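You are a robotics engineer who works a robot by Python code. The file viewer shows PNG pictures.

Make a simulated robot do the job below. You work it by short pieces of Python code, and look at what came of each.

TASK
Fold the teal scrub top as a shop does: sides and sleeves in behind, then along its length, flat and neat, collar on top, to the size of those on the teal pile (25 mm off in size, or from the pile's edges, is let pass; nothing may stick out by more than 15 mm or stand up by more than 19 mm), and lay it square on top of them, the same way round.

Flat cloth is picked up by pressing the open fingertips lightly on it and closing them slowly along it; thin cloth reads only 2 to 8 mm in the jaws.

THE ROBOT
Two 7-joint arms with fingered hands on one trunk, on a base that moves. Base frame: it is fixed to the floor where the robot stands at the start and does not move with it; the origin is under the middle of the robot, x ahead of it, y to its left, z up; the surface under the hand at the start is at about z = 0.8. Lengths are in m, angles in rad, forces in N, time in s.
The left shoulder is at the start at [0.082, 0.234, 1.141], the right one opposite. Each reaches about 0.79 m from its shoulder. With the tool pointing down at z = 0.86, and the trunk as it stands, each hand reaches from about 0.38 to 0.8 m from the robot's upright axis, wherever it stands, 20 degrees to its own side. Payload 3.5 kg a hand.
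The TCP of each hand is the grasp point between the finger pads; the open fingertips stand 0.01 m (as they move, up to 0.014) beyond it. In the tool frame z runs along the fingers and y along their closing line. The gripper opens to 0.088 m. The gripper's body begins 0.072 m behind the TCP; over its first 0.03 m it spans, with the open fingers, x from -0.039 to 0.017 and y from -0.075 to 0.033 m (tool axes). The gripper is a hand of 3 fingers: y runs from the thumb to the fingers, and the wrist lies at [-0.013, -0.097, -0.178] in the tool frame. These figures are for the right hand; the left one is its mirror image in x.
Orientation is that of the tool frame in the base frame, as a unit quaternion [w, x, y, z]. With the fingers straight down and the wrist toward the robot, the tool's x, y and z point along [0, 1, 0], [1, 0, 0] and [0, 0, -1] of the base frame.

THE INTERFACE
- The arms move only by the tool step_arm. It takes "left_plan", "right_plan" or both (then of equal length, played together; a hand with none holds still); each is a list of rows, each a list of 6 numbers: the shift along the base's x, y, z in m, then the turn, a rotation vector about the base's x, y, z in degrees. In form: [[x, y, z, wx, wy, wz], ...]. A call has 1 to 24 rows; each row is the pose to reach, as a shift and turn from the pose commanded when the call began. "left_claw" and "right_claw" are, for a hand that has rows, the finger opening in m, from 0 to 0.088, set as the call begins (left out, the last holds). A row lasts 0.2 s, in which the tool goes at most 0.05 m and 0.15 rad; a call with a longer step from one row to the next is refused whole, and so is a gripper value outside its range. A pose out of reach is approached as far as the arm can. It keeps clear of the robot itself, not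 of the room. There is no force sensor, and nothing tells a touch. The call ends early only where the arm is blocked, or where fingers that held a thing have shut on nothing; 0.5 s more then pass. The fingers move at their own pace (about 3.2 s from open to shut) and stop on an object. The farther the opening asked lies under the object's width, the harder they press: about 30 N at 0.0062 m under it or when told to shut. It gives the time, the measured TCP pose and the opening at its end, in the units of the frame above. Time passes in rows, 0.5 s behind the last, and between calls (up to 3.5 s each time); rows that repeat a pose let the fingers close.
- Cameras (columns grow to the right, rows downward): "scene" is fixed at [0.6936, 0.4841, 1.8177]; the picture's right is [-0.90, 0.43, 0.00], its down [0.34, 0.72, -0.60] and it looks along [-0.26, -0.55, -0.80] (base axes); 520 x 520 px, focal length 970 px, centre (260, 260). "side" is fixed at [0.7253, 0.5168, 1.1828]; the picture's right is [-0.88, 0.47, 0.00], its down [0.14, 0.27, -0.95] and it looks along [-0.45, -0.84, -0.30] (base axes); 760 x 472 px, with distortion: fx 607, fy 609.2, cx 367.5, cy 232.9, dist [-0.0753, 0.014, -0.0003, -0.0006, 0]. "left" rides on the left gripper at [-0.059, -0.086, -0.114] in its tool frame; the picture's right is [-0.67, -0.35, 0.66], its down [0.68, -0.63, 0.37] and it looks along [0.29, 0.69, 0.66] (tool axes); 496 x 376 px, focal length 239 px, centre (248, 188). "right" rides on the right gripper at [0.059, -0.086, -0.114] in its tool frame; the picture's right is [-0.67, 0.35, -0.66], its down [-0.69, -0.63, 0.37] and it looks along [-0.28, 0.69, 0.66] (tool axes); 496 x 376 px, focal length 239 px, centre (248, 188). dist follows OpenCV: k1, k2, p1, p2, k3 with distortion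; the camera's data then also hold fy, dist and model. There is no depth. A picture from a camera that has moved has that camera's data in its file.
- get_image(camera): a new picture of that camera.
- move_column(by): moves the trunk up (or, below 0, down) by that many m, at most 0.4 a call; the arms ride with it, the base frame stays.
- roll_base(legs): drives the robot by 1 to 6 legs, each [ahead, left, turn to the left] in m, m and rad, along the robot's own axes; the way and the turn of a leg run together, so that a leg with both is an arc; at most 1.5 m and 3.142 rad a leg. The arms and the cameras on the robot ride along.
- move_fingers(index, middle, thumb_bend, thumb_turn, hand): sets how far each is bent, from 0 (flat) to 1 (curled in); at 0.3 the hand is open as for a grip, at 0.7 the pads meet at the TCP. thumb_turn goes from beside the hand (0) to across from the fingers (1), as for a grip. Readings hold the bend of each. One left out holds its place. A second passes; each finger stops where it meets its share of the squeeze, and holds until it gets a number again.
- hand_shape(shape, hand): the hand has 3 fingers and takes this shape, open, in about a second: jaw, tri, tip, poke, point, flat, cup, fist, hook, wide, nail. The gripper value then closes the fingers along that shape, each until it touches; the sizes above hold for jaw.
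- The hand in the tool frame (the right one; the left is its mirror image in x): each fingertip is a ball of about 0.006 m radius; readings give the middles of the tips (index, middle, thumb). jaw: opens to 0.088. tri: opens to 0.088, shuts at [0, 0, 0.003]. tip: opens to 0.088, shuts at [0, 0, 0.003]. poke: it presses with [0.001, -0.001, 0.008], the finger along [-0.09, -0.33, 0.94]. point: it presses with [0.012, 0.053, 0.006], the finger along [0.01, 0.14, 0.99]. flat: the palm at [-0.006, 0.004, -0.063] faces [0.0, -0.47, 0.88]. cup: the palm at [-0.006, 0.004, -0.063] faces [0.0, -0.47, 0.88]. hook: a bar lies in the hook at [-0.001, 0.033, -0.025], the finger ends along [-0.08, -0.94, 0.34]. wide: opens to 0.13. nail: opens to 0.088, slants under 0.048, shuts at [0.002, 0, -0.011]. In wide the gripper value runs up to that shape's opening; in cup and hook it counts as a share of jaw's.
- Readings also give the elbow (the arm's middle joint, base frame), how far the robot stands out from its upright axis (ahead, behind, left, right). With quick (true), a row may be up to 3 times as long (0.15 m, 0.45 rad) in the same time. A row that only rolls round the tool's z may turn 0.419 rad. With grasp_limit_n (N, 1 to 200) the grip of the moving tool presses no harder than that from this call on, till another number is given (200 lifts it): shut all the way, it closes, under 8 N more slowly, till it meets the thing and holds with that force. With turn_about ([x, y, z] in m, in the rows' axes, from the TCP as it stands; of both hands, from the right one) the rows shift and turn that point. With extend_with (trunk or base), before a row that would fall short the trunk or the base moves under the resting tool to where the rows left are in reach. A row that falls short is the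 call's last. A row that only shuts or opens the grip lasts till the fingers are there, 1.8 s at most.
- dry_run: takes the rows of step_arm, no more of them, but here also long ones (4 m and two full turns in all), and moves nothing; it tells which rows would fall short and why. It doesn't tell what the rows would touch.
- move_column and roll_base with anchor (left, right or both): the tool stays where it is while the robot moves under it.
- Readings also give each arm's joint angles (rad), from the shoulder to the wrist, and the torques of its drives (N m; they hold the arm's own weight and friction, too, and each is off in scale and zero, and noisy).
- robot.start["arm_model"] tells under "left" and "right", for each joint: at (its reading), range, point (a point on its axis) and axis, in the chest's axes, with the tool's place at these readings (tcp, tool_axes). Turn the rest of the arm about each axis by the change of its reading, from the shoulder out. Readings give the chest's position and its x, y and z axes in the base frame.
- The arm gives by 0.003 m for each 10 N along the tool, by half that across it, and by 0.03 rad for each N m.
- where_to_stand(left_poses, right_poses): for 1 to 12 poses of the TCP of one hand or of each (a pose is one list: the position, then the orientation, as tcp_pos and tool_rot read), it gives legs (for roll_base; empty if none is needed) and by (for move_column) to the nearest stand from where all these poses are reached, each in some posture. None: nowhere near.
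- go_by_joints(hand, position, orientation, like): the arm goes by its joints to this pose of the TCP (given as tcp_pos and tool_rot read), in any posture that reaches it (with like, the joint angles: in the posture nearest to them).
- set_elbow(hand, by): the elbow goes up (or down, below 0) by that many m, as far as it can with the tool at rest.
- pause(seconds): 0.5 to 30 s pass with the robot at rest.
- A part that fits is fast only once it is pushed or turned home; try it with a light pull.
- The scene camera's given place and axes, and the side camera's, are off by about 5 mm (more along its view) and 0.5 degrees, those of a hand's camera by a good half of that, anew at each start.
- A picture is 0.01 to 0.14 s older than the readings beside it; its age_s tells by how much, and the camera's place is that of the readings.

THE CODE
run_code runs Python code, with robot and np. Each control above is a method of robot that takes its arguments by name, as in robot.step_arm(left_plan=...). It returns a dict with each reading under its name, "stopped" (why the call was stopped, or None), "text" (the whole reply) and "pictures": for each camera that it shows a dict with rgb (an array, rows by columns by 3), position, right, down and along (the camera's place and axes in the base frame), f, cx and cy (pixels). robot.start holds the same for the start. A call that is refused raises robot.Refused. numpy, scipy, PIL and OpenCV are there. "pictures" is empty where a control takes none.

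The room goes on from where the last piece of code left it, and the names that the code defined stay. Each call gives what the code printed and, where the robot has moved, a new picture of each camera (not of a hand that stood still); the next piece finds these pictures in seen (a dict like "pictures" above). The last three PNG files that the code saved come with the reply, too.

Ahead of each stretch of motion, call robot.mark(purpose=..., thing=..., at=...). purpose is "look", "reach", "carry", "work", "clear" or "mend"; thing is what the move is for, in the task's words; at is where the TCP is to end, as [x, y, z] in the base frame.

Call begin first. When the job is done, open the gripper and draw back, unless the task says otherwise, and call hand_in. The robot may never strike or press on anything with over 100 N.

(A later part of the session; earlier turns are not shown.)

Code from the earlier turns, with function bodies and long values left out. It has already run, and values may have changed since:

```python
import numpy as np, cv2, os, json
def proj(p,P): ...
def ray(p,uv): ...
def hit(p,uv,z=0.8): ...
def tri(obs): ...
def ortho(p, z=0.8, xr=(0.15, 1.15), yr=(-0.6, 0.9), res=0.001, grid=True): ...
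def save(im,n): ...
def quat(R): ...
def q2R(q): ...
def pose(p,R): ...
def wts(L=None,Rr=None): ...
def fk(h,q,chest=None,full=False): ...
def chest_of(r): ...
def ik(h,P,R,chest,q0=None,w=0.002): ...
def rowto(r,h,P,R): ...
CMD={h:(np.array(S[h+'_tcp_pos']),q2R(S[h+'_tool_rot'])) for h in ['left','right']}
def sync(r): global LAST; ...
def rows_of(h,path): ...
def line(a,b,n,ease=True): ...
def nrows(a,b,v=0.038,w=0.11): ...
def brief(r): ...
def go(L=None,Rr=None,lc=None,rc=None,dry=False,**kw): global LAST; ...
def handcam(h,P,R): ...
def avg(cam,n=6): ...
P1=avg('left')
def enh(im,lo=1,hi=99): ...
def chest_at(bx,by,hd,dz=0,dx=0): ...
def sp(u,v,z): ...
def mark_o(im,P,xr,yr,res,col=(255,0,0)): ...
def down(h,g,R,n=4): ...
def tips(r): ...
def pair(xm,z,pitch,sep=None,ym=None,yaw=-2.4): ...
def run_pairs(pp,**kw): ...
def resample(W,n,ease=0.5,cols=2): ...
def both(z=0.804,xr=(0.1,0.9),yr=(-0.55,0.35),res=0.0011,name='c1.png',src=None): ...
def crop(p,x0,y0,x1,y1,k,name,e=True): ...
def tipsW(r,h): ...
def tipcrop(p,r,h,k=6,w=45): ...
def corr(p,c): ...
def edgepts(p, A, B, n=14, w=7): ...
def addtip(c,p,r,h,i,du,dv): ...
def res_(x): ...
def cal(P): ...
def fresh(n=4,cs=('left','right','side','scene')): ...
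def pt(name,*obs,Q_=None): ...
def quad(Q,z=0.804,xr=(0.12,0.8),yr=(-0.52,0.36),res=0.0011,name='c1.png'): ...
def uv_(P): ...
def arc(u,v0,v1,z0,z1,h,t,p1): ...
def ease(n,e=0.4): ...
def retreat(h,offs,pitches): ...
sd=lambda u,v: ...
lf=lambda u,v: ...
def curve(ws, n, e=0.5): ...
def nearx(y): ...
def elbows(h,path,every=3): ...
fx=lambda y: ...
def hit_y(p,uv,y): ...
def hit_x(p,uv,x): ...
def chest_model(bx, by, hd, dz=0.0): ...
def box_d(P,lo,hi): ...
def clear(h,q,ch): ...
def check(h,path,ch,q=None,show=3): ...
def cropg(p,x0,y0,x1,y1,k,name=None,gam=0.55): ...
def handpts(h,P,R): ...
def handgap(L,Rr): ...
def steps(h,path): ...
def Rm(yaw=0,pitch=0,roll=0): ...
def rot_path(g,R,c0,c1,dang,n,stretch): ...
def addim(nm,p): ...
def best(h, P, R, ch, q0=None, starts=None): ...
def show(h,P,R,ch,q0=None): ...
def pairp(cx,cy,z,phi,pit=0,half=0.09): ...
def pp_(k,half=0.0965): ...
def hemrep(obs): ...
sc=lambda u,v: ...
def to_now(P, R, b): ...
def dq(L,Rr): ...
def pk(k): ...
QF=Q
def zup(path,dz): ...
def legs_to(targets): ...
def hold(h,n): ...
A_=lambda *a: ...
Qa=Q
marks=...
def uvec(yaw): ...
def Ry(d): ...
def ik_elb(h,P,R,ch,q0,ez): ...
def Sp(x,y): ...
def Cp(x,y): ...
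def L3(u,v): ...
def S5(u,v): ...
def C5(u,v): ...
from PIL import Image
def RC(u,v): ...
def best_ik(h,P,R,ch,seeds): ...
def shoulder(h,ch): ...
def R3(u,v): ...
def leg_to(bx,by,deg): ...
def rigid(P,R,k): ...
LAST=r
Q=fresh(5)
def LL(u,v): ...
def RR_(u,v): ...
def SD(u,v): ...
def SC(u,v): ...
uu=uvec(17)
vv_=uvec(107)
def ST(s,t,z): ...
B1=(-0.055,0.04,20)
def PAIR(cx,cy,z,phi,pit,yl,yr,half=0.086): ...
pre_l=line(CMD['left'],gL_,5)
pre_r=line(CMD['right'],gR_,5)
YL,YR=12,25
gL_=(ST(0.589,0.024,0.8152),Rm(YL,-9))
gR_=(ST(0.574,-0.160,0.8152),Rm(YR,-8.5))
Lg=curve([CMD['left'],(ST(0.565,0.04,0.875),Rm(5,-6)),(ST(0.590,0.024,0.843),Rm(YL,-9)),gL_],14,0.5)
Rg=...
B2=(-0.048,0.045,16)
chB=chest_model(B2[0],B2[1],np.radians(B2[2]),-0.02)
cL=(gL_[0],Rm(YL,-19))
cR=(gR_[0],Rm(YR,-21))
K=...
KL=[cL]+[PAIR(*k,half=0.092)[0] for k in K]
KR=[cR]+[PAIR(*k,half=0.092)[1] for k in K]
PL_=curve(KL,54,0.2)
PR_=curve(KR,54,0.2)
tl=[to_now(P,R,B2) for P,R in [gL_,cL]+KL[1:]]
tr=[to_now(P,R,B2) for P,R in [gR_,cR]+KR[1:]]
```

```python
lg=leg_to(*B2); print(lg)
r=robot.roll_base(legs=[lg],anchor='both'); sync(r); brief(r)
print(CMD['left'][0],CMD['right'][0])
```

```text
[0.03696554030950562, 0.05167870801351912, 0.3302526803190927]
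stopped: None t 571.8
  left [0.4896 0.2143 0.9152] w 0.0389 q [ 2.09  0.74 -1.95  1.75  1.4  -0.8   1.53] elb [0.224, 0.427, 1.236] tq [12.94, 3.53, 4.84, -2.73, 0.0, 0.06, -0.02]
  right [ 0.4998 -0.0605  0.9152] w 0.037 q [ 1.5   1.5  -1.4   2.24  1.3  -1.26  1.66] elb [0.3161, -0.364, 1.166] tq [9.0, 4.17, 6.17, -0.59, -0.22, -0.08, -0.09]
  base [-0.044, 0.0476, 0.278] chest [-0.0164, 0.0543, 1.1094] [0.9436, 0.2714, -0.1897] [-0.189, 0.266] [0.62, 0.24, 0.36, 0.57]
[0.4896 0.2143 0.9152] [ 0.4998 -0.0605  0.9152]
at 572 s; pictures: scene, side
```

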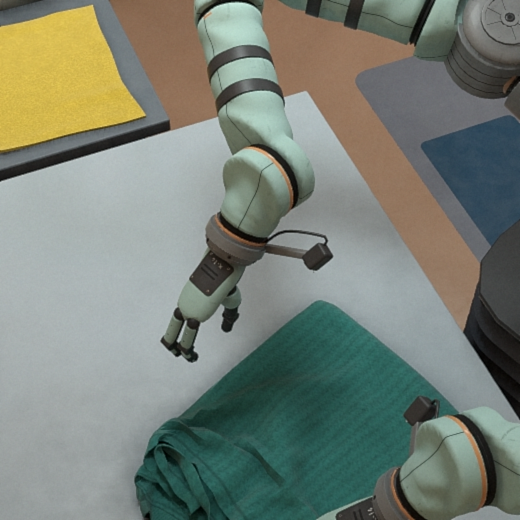

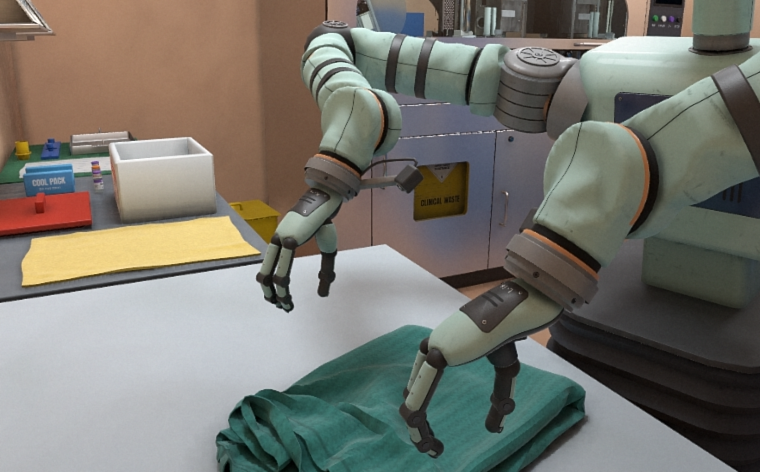

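```python
Lg=curve([CMD['left'],(ST(0.565,0.04,0.875),Rm(5,-6)),(ST(0.590,0.024,0.843),Rm(YL,-9)),gL_],15,0.5)
Rg=curve([CMD['right'],(ST(0.485,-0.178,0.862),Rm(22,-6)),(ST(0.515,-0.167,0.843),Rm(YR,-8.5)),(ST(0.555,-0.162,0.839),Rm(YR,-8.5)),(ST(0.577,-0.160,0.833),Rm(YR,-8.5)),gR_],15,0.4)
ok=dq(Lg,Rg); print(ok)
assert ok.startswith('every')
r=go(Lg,Rg,lc=0.057,rc=0.065); tips(r)
Q=fresh(4)
a_=cropg(Q['left'],170,60,470,376,3,None,0.5); b_=cropg(Q['right'],26,60,326,376,3,None,0.5)
Image.fromarray(np.hstack([np.array(a_),np.array(b_)])).save('c1.png')
cropg(Q['side'],170,340,400,472,6,'c2.png',0.55)
cropg(Q['scene'],105,400,285,520,7,'c3.png',0.55)
```

```text
every row is in reach
stopped: None t 575.3
  left [0.5566 0.1949 0.816 ] w 0.0572 q [ 1.88  0.33 -1.95  1.1   1.73 -0.95  1.51] elb [0.274, 0.34, 1.141] tq [12.15, 3.18, 2.92, -2.18, 0.11, -0.04, -0.05]
  right [0.5952 0.0155 0.8159] w 0.0662 q [ 1.42  1.02 -1.42  1.54  1.42 -1.07  1.15] elb [0.387, -0.259, 1.092] tq [11.64, 4.81, 6.12, 0.01, 0.06, 0.12, -0.09]
  base [-0.044, 0.0475, 0.278] chest [-0.0165, 0.0544, 1.1096] [0.9437, 0.2712, -0.1895] [-0.189, 0.266] [0.68, 0.24, 0.3, 0.49]
left [[-0.0051, 0.0333, 0.0035], [0.0082, 0.0336, 0.0033], [0.0002, -0.0353, 0.0037]] [0.44, 0.44, 0.44, 0.99] [ 0.24 -0.25 -0.05] [ 0.0004 -0.0003  0.0008]
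right [[0.0051, 0.0382, 0.0034], [-0.009, 0.0379, 0.0032], [0.0001, -0.0385, 0.0033]] [0.41, 0.41, 0.39, 0.99] [ 0.19 -0.23 -0.03] [-0.0005  0.0007  0.0007]
at 578 s; pictures: scene, right, left, side, c1.png, c2.png, c3.png
```

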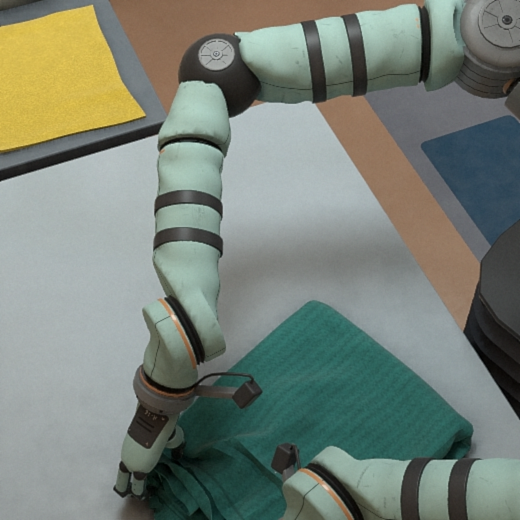

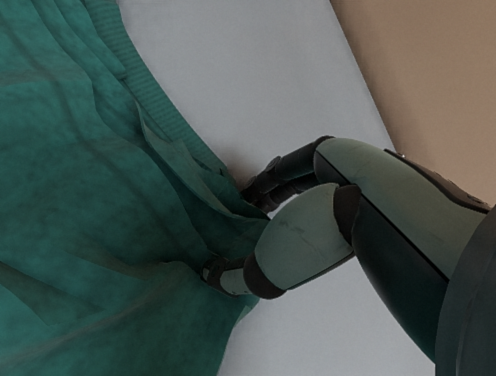

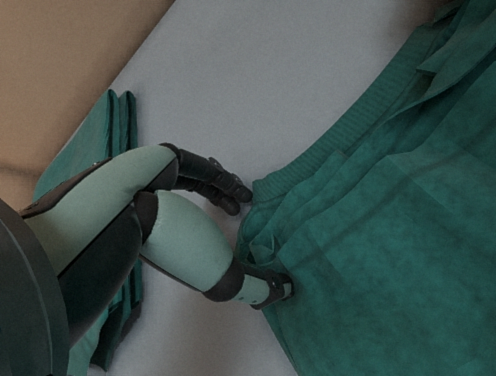

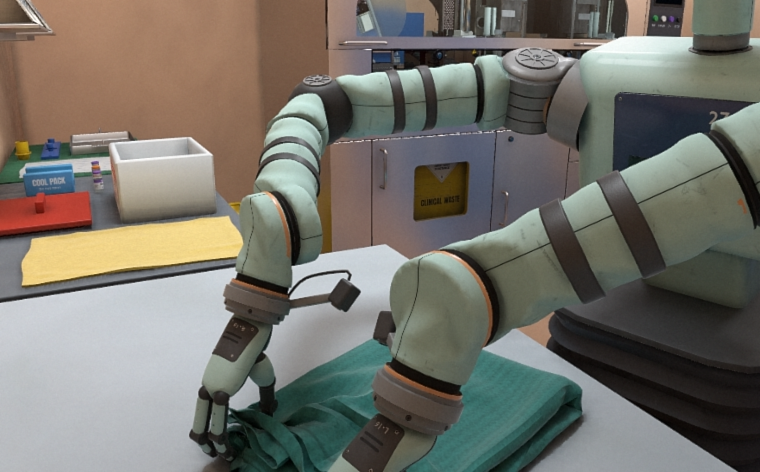

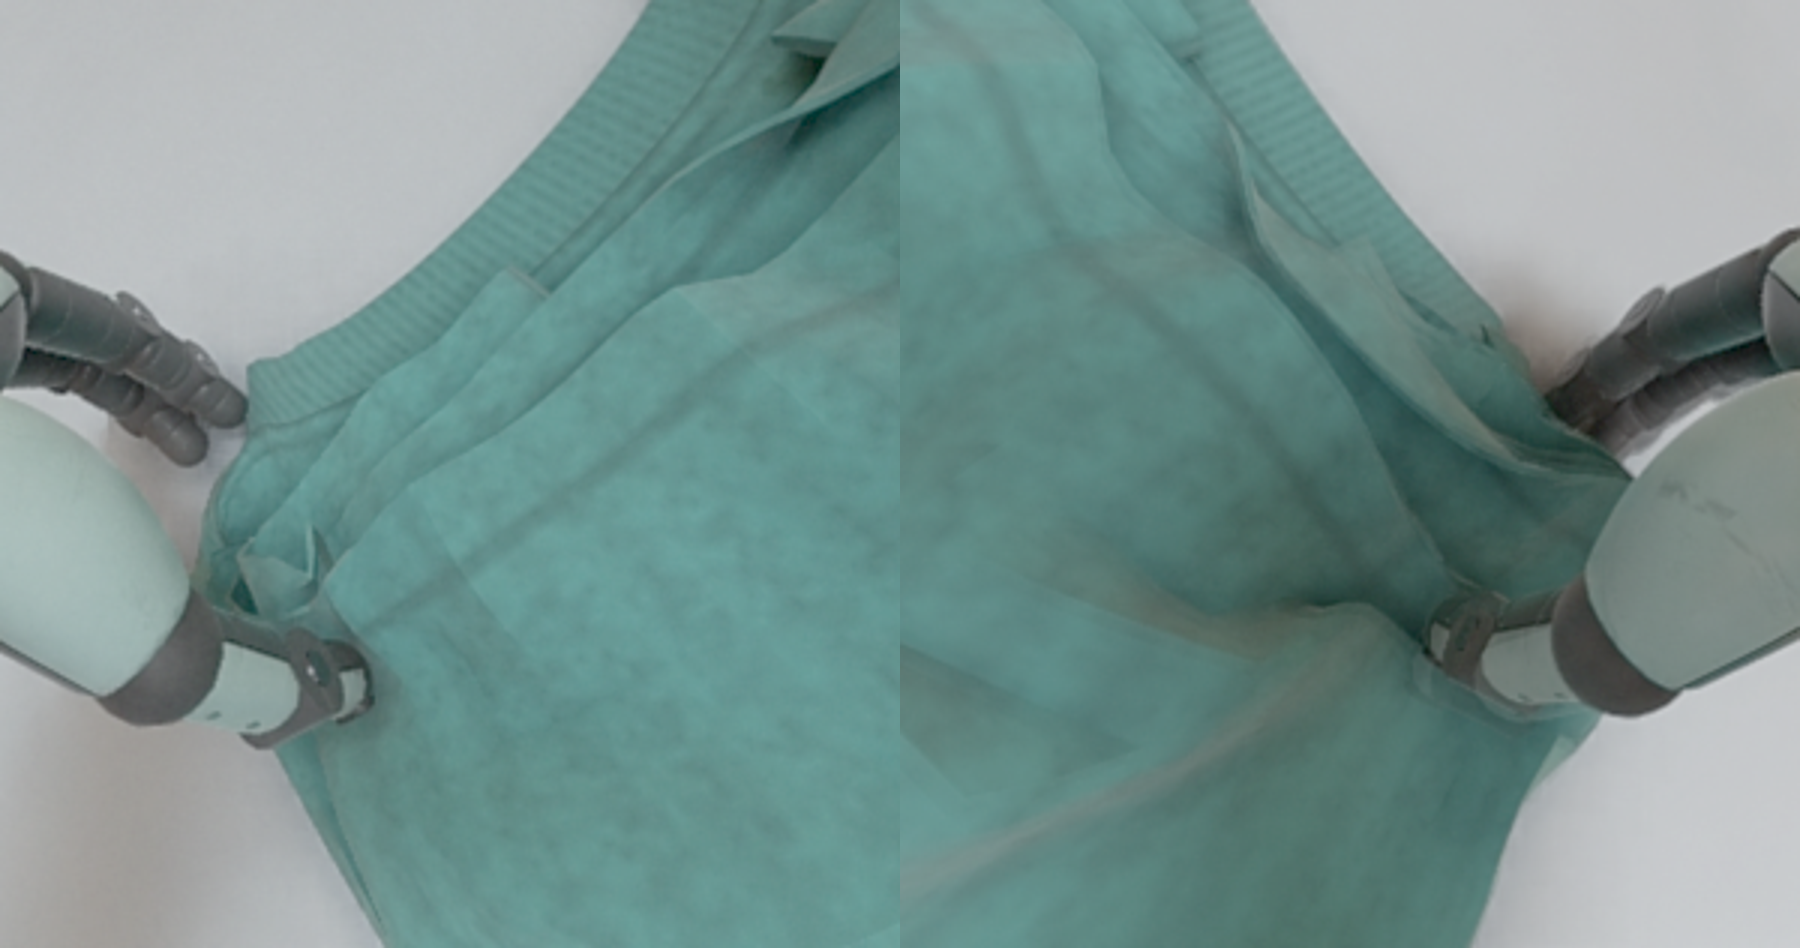

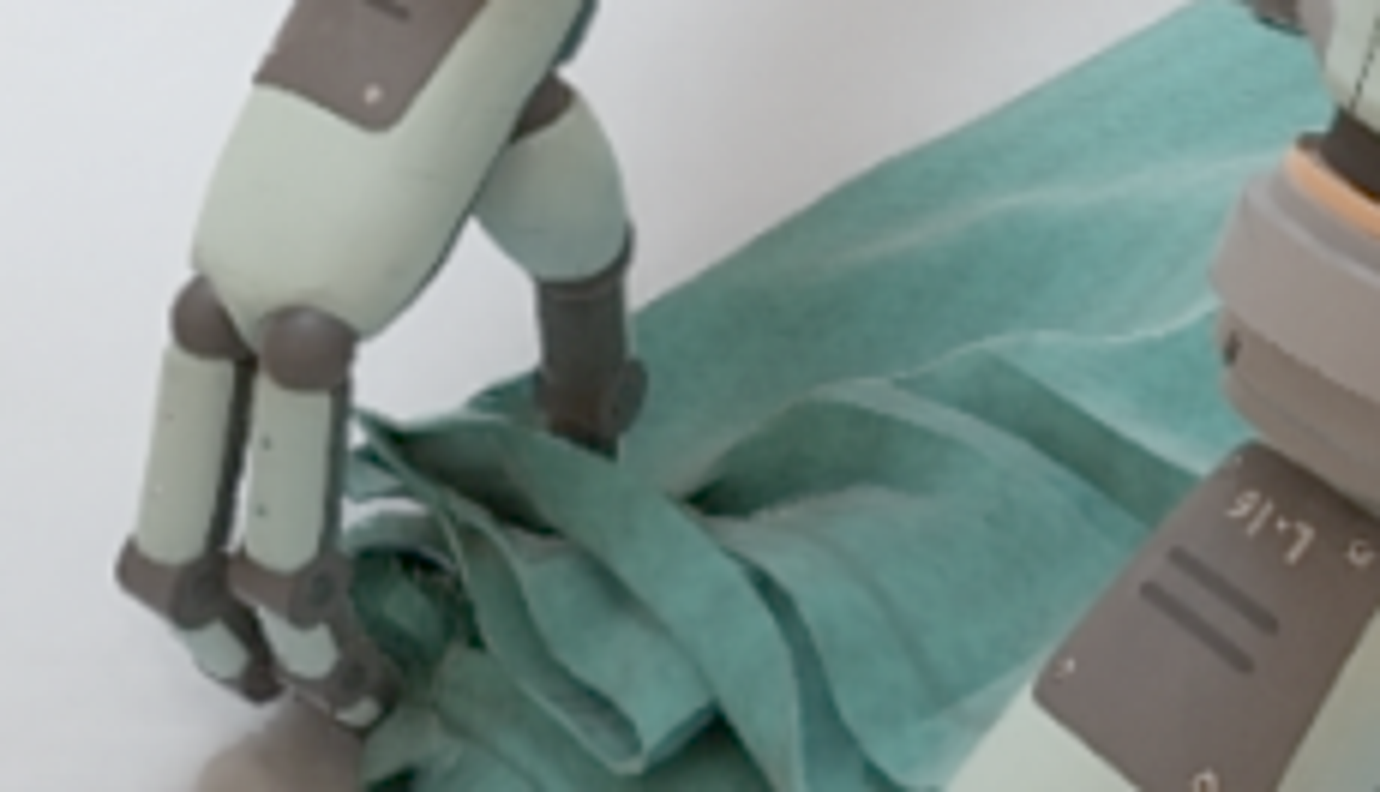

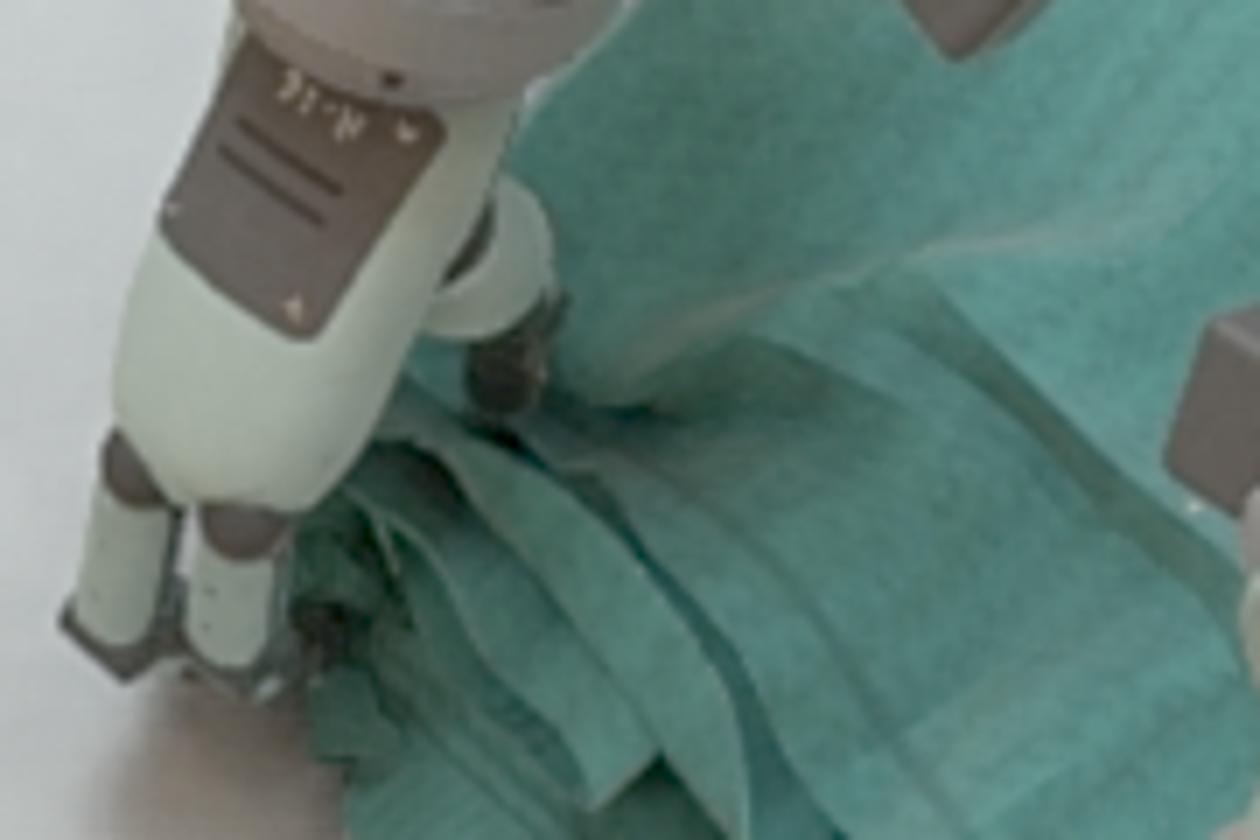

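```python
def closing(g,yaw,w0,pmax,n=13):
    out=[]
    for k in range(1,n+1):
        w=max(0,w0-0.0055*k); d=w+0.012
        p=min(pmax,np.degrees(np.arcsin(min(1,0.0108/d))))
        dz=0.0018*max(0,1-w/0.018)
        out.append((g+A_(0,0,dz),Rm(yaw,-p)))
    return out
Lc=closing(gL_[0],YL,0.057,19); Rc=closing(gR_[0],YR,0.066,21)
ok=dq(Lc,Rc); print(ok); print(steps('left',Lc),steps('right',Rc))
assert ok.startswith('every')
r=go(Lc,Rc,lc=0.0,rc=0.0); tips(r)
Q=fresh(4)
a_=cropg(Q['left'],170,60,470,376,3,None,0.5); b_=cropg(Q['right'],26,60,326,376,3,None,0.5)
Image.fromarray(np.hstack([np.array(a_),np.array(b_)])).save('c1.png')
cropg(Q['side'],170,340,400,472,6,'c2.png',0.55)
```

```text
every row is in reach
left 13 max step 0.001 0.041
right 13 max step 0.001 0.046
True True
stopped: None t 581.2
  left [0.5563 0.1956 0.8178] w 0.0 q [ 1.8   0.27 -1.81  0.85  2.01 -1.15  1.23] elb [0.276, 0.328, 1.116] tq [13.33, 3.3, 3.16, -2.19, 0.03, 0.05, 0.01]
  right [0.5952 0.0149 0.8178] w 0.0075 q [ 1.5   0.92 -1.45  1.32  1.78 -1.25  0.97] elb [0.398, -0.224, 1.098] tq [12.51, 4.9, 5.76, -0.47, 0.03, -0.11, -0.12]
  base [-0.044, 0.0475, 0.278] chest [-0.0162, 0.0548, 1.109] [0.9435, 0.2711, -0.1904] [-0.189, 0.266] [0.68, 0.24, 0.3, 0.46]
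left [[-0.005, -0.0015, 0.0031], [0.0099, 0.0012, 0.0042], [-0.0005, -0.0159, 0.0034]] [0.71, 0.71, 0.64, 1.0] [-0.03 -0.11  0.02] [0.0001 0.0004 0.0008]
right [[0.0052, 0.0109, 0.0027], [-0.0073, 0.0091, 0.0027], [0.0013, -0.0083, 0.0013]] [0.68, 0.68, 0.66, 1.0] [-0.12 -0.15  0.21] [-0.0005  0.0001  0.0008]
at 582 s; pictures: scene, right, left, side, c1.png, c2.png
```

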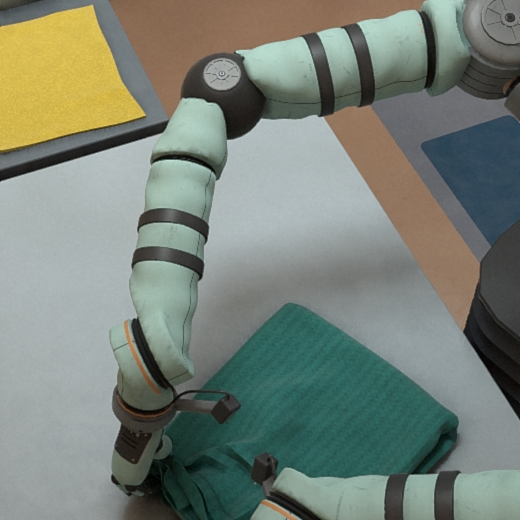

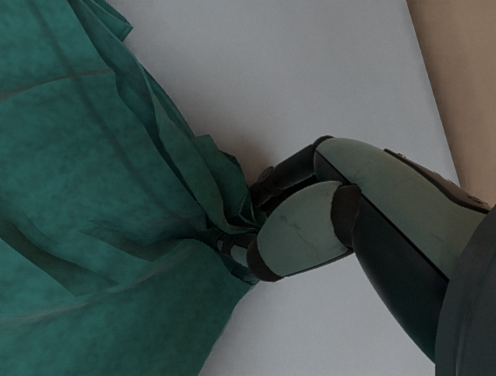

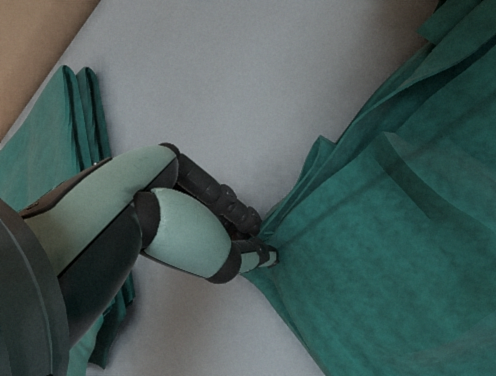

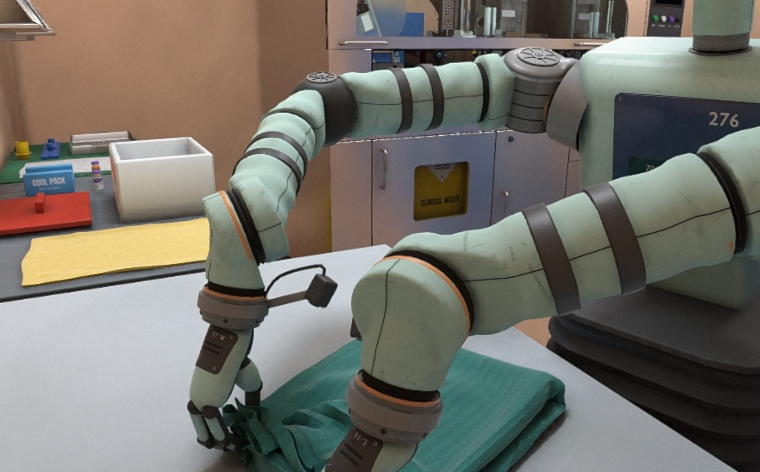

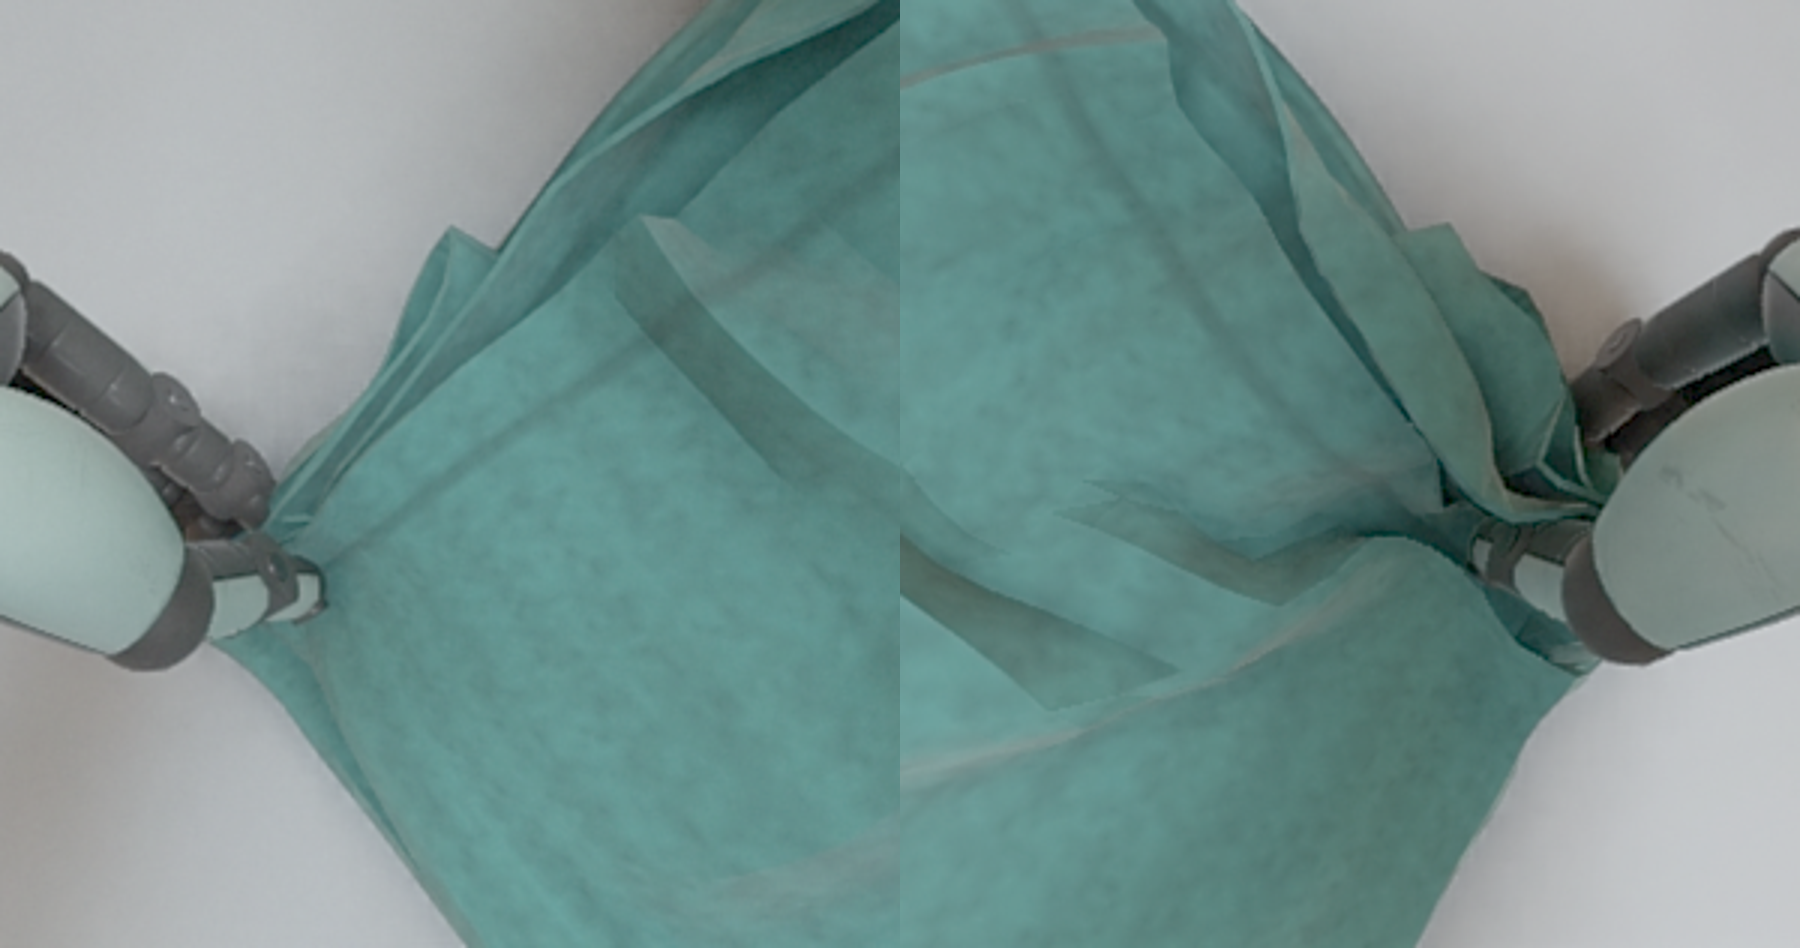

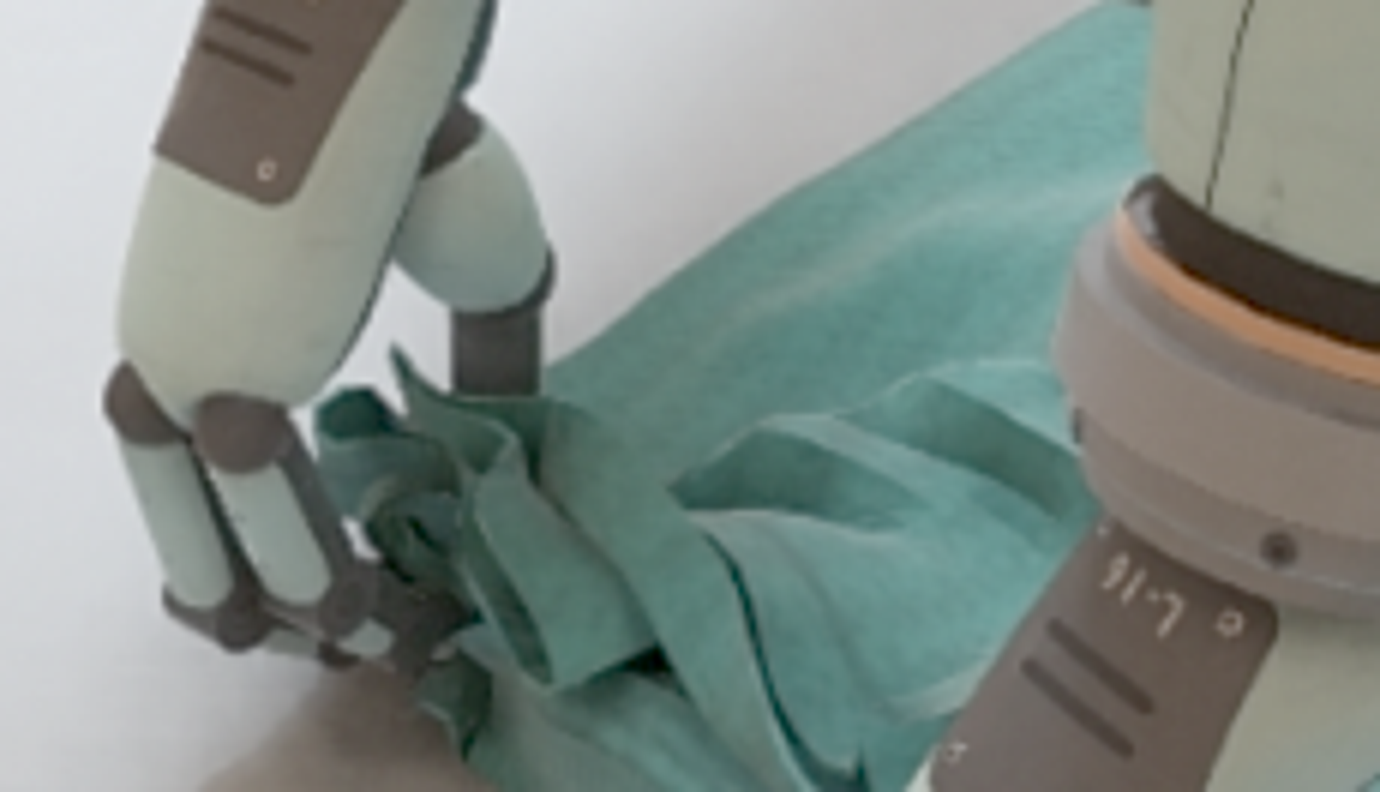

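```python
robot.mark(purpose='carry',thing='folded scrub top (turn it over onto the teal pile)',at=[0.40,0.579,0.835])
pL=CMD['left'][0]; pR=CMD['right'][0]
print(np.linalg.norm(pL-pR))
Lu=curve([CMD['left'],(pL-uu*0.004+vv_*0.001+A_(0,0,0.03),Rm(YL-1,-12)),(pL-uu*0.018+vv_*0.002+A_(0,0,0.075),Rm(10,0))],6,0.5)
Ru=curve([CMD['right'],(pR-uu*0.003-vv_*0.001+A_(0,0,0.03),Rm(YR,-13)),(pR-uu*0.016-vv_*0.002+A_(0,0,0.075),Rm(26,0))],6,0.5)
ok=dq(Lu,Ru); print(ok); print(steps('left',Lu),steps('right',Ru))
assert ok.startswith('every')
r=go(Lu,Ru); tips(r)
Q=fresh(4)
a_=cropg(Q['left'],196,0,496,376,3,None,0.5); b_=cropg(Q['right'],0,0,300,376,3,None,0.5)
Image.fromarray(np.hstack([np.array(a_),np.array(b_)])).save('c1.png')
cropg(Q['side'],170,280,600,472,4,'c2.png',0.55)
```

```text
0.18461040057374886
every row is in reach
left 6 max step 0.016 0.068
right 6 max step 0.016 0.075
True True
stopped: None t 584.4
  left [0.5384 0.1937 0.892 ] w 0.0 q [ 2.1   0.48 -2.01  1.45  1.55 -0.93  1.8 ] elb [0.256, 0.358, 1.219] tq [13.47, 4.29, 4.08, -3.24, -0.06, -0.08, -0.03]
  right [0.5804 0.0096 0.8926] w 0.0068 q [ 1.51  1.2  -1.39  1.81  1.34 -1.09  1.29] elb [0.37, -0.297, 1.134] tq [12.05, 5.0, 7.14, -0.6, -0.28, 0.01, -0.03]
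  base [-0.044, 0.0475, 0.278] chest [-0.0159, 0.0546, 1.1094] [0.9435, 0.2711, -0.1903] [-0.189, 0.266] [0.64, 0.24, 0.3, 0.52]
left [[-0.0051, 0.0, 0.0017], [0.0102, 0.0016, 0.0046], [-0.0004, -0.0153, 0.0035]] [0.71, 0.71, 0.65, 1.0] [-0.03  0.32  0.23] [-0.      0.0019  0.    ]
right [[0.0052, 0.0109, 0.0027], [-0.0054, 0.0097, 0.0027], [0.0024, -0.0065, 0.0012]] [0.67, 0.68, 0.66, 1.0] [-0.06 -0.1   0.15] [-0.0006  0.0014  0.0006]
at 585 s; pictures: scene, right, left, side, c1.png, c2.png
```

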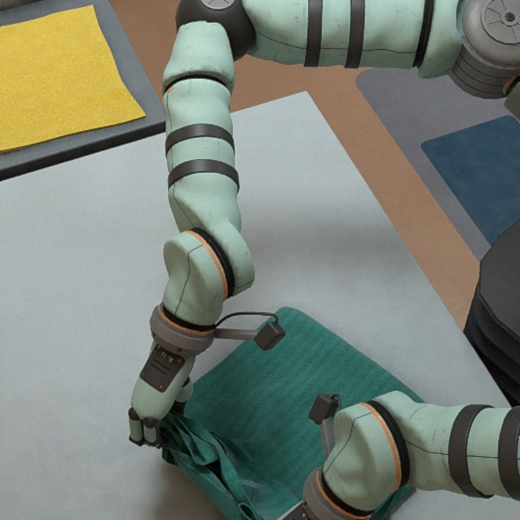

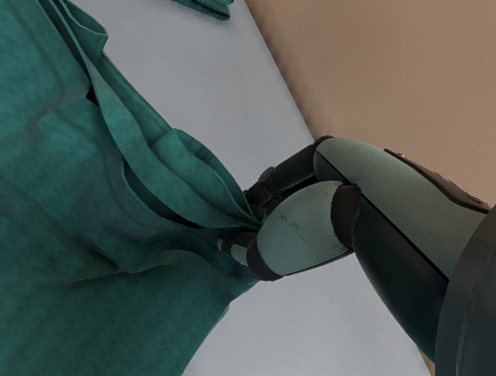

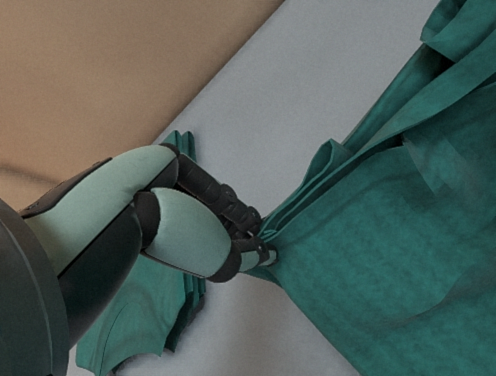

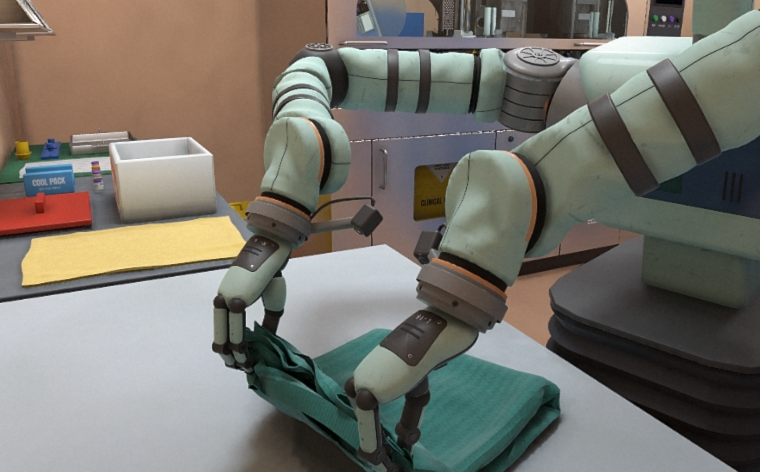

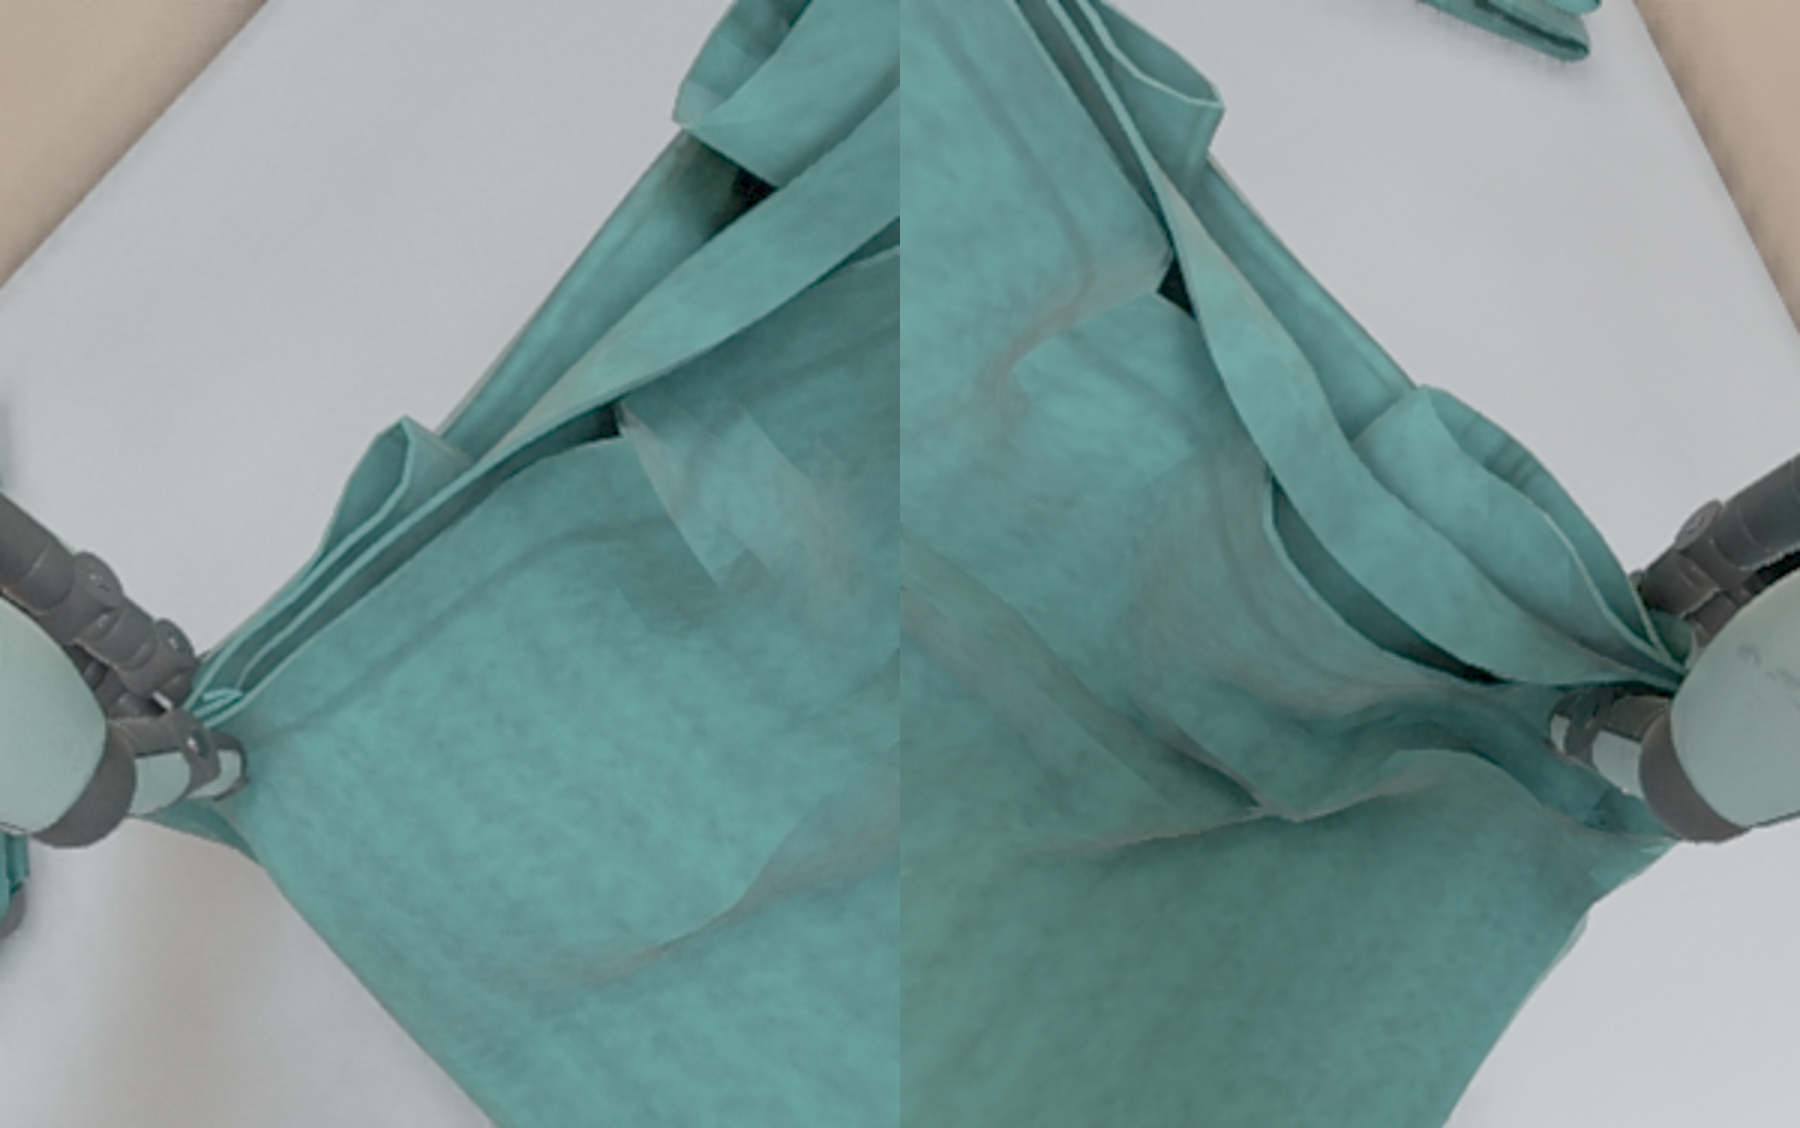

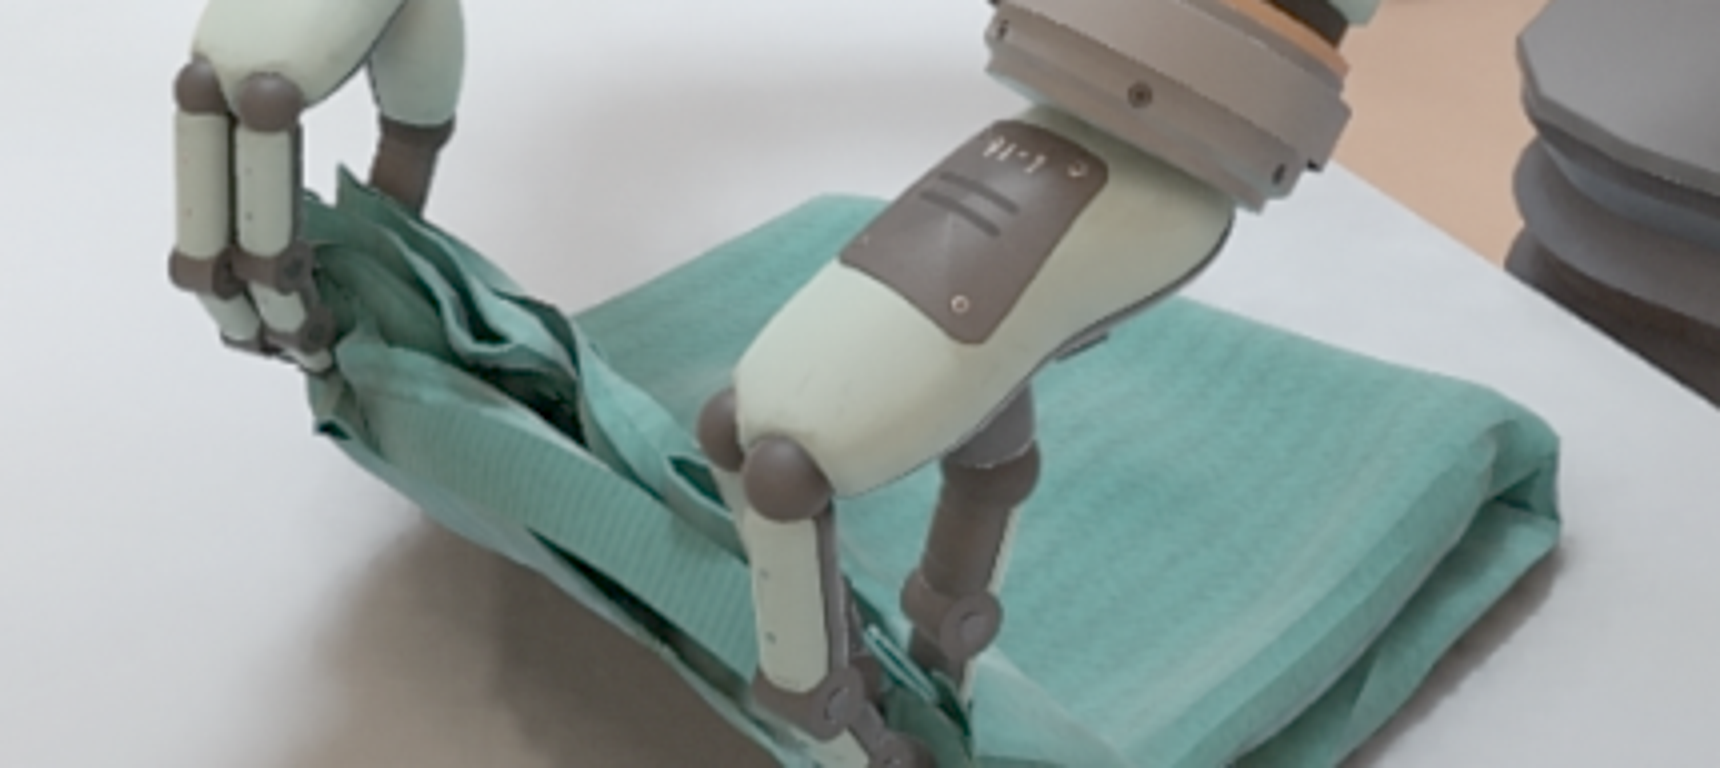

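```python
PILE=[A_(0.517,0.550,0.833),A_(0.513,0.406,0.833),A_(0.557,0.619,0.833),A_(0.549,0.345,0.833),A_(0.875,0.610,0.833),A_(0.863,0.341,0.833)]
m=marks(Q['left'],PILE,k=5,gam=0.6,box=(40,110,240,376)); 
m2=marks(P1,PILE,k=5,gam=0.6,box=(260,30,460,296))
Image.fromarray(np.hstack([np.array(m),np.array(m2)])).save('c1.png')
Qlift=Q
```

```text
at 585 s; pictures: c1.png
```

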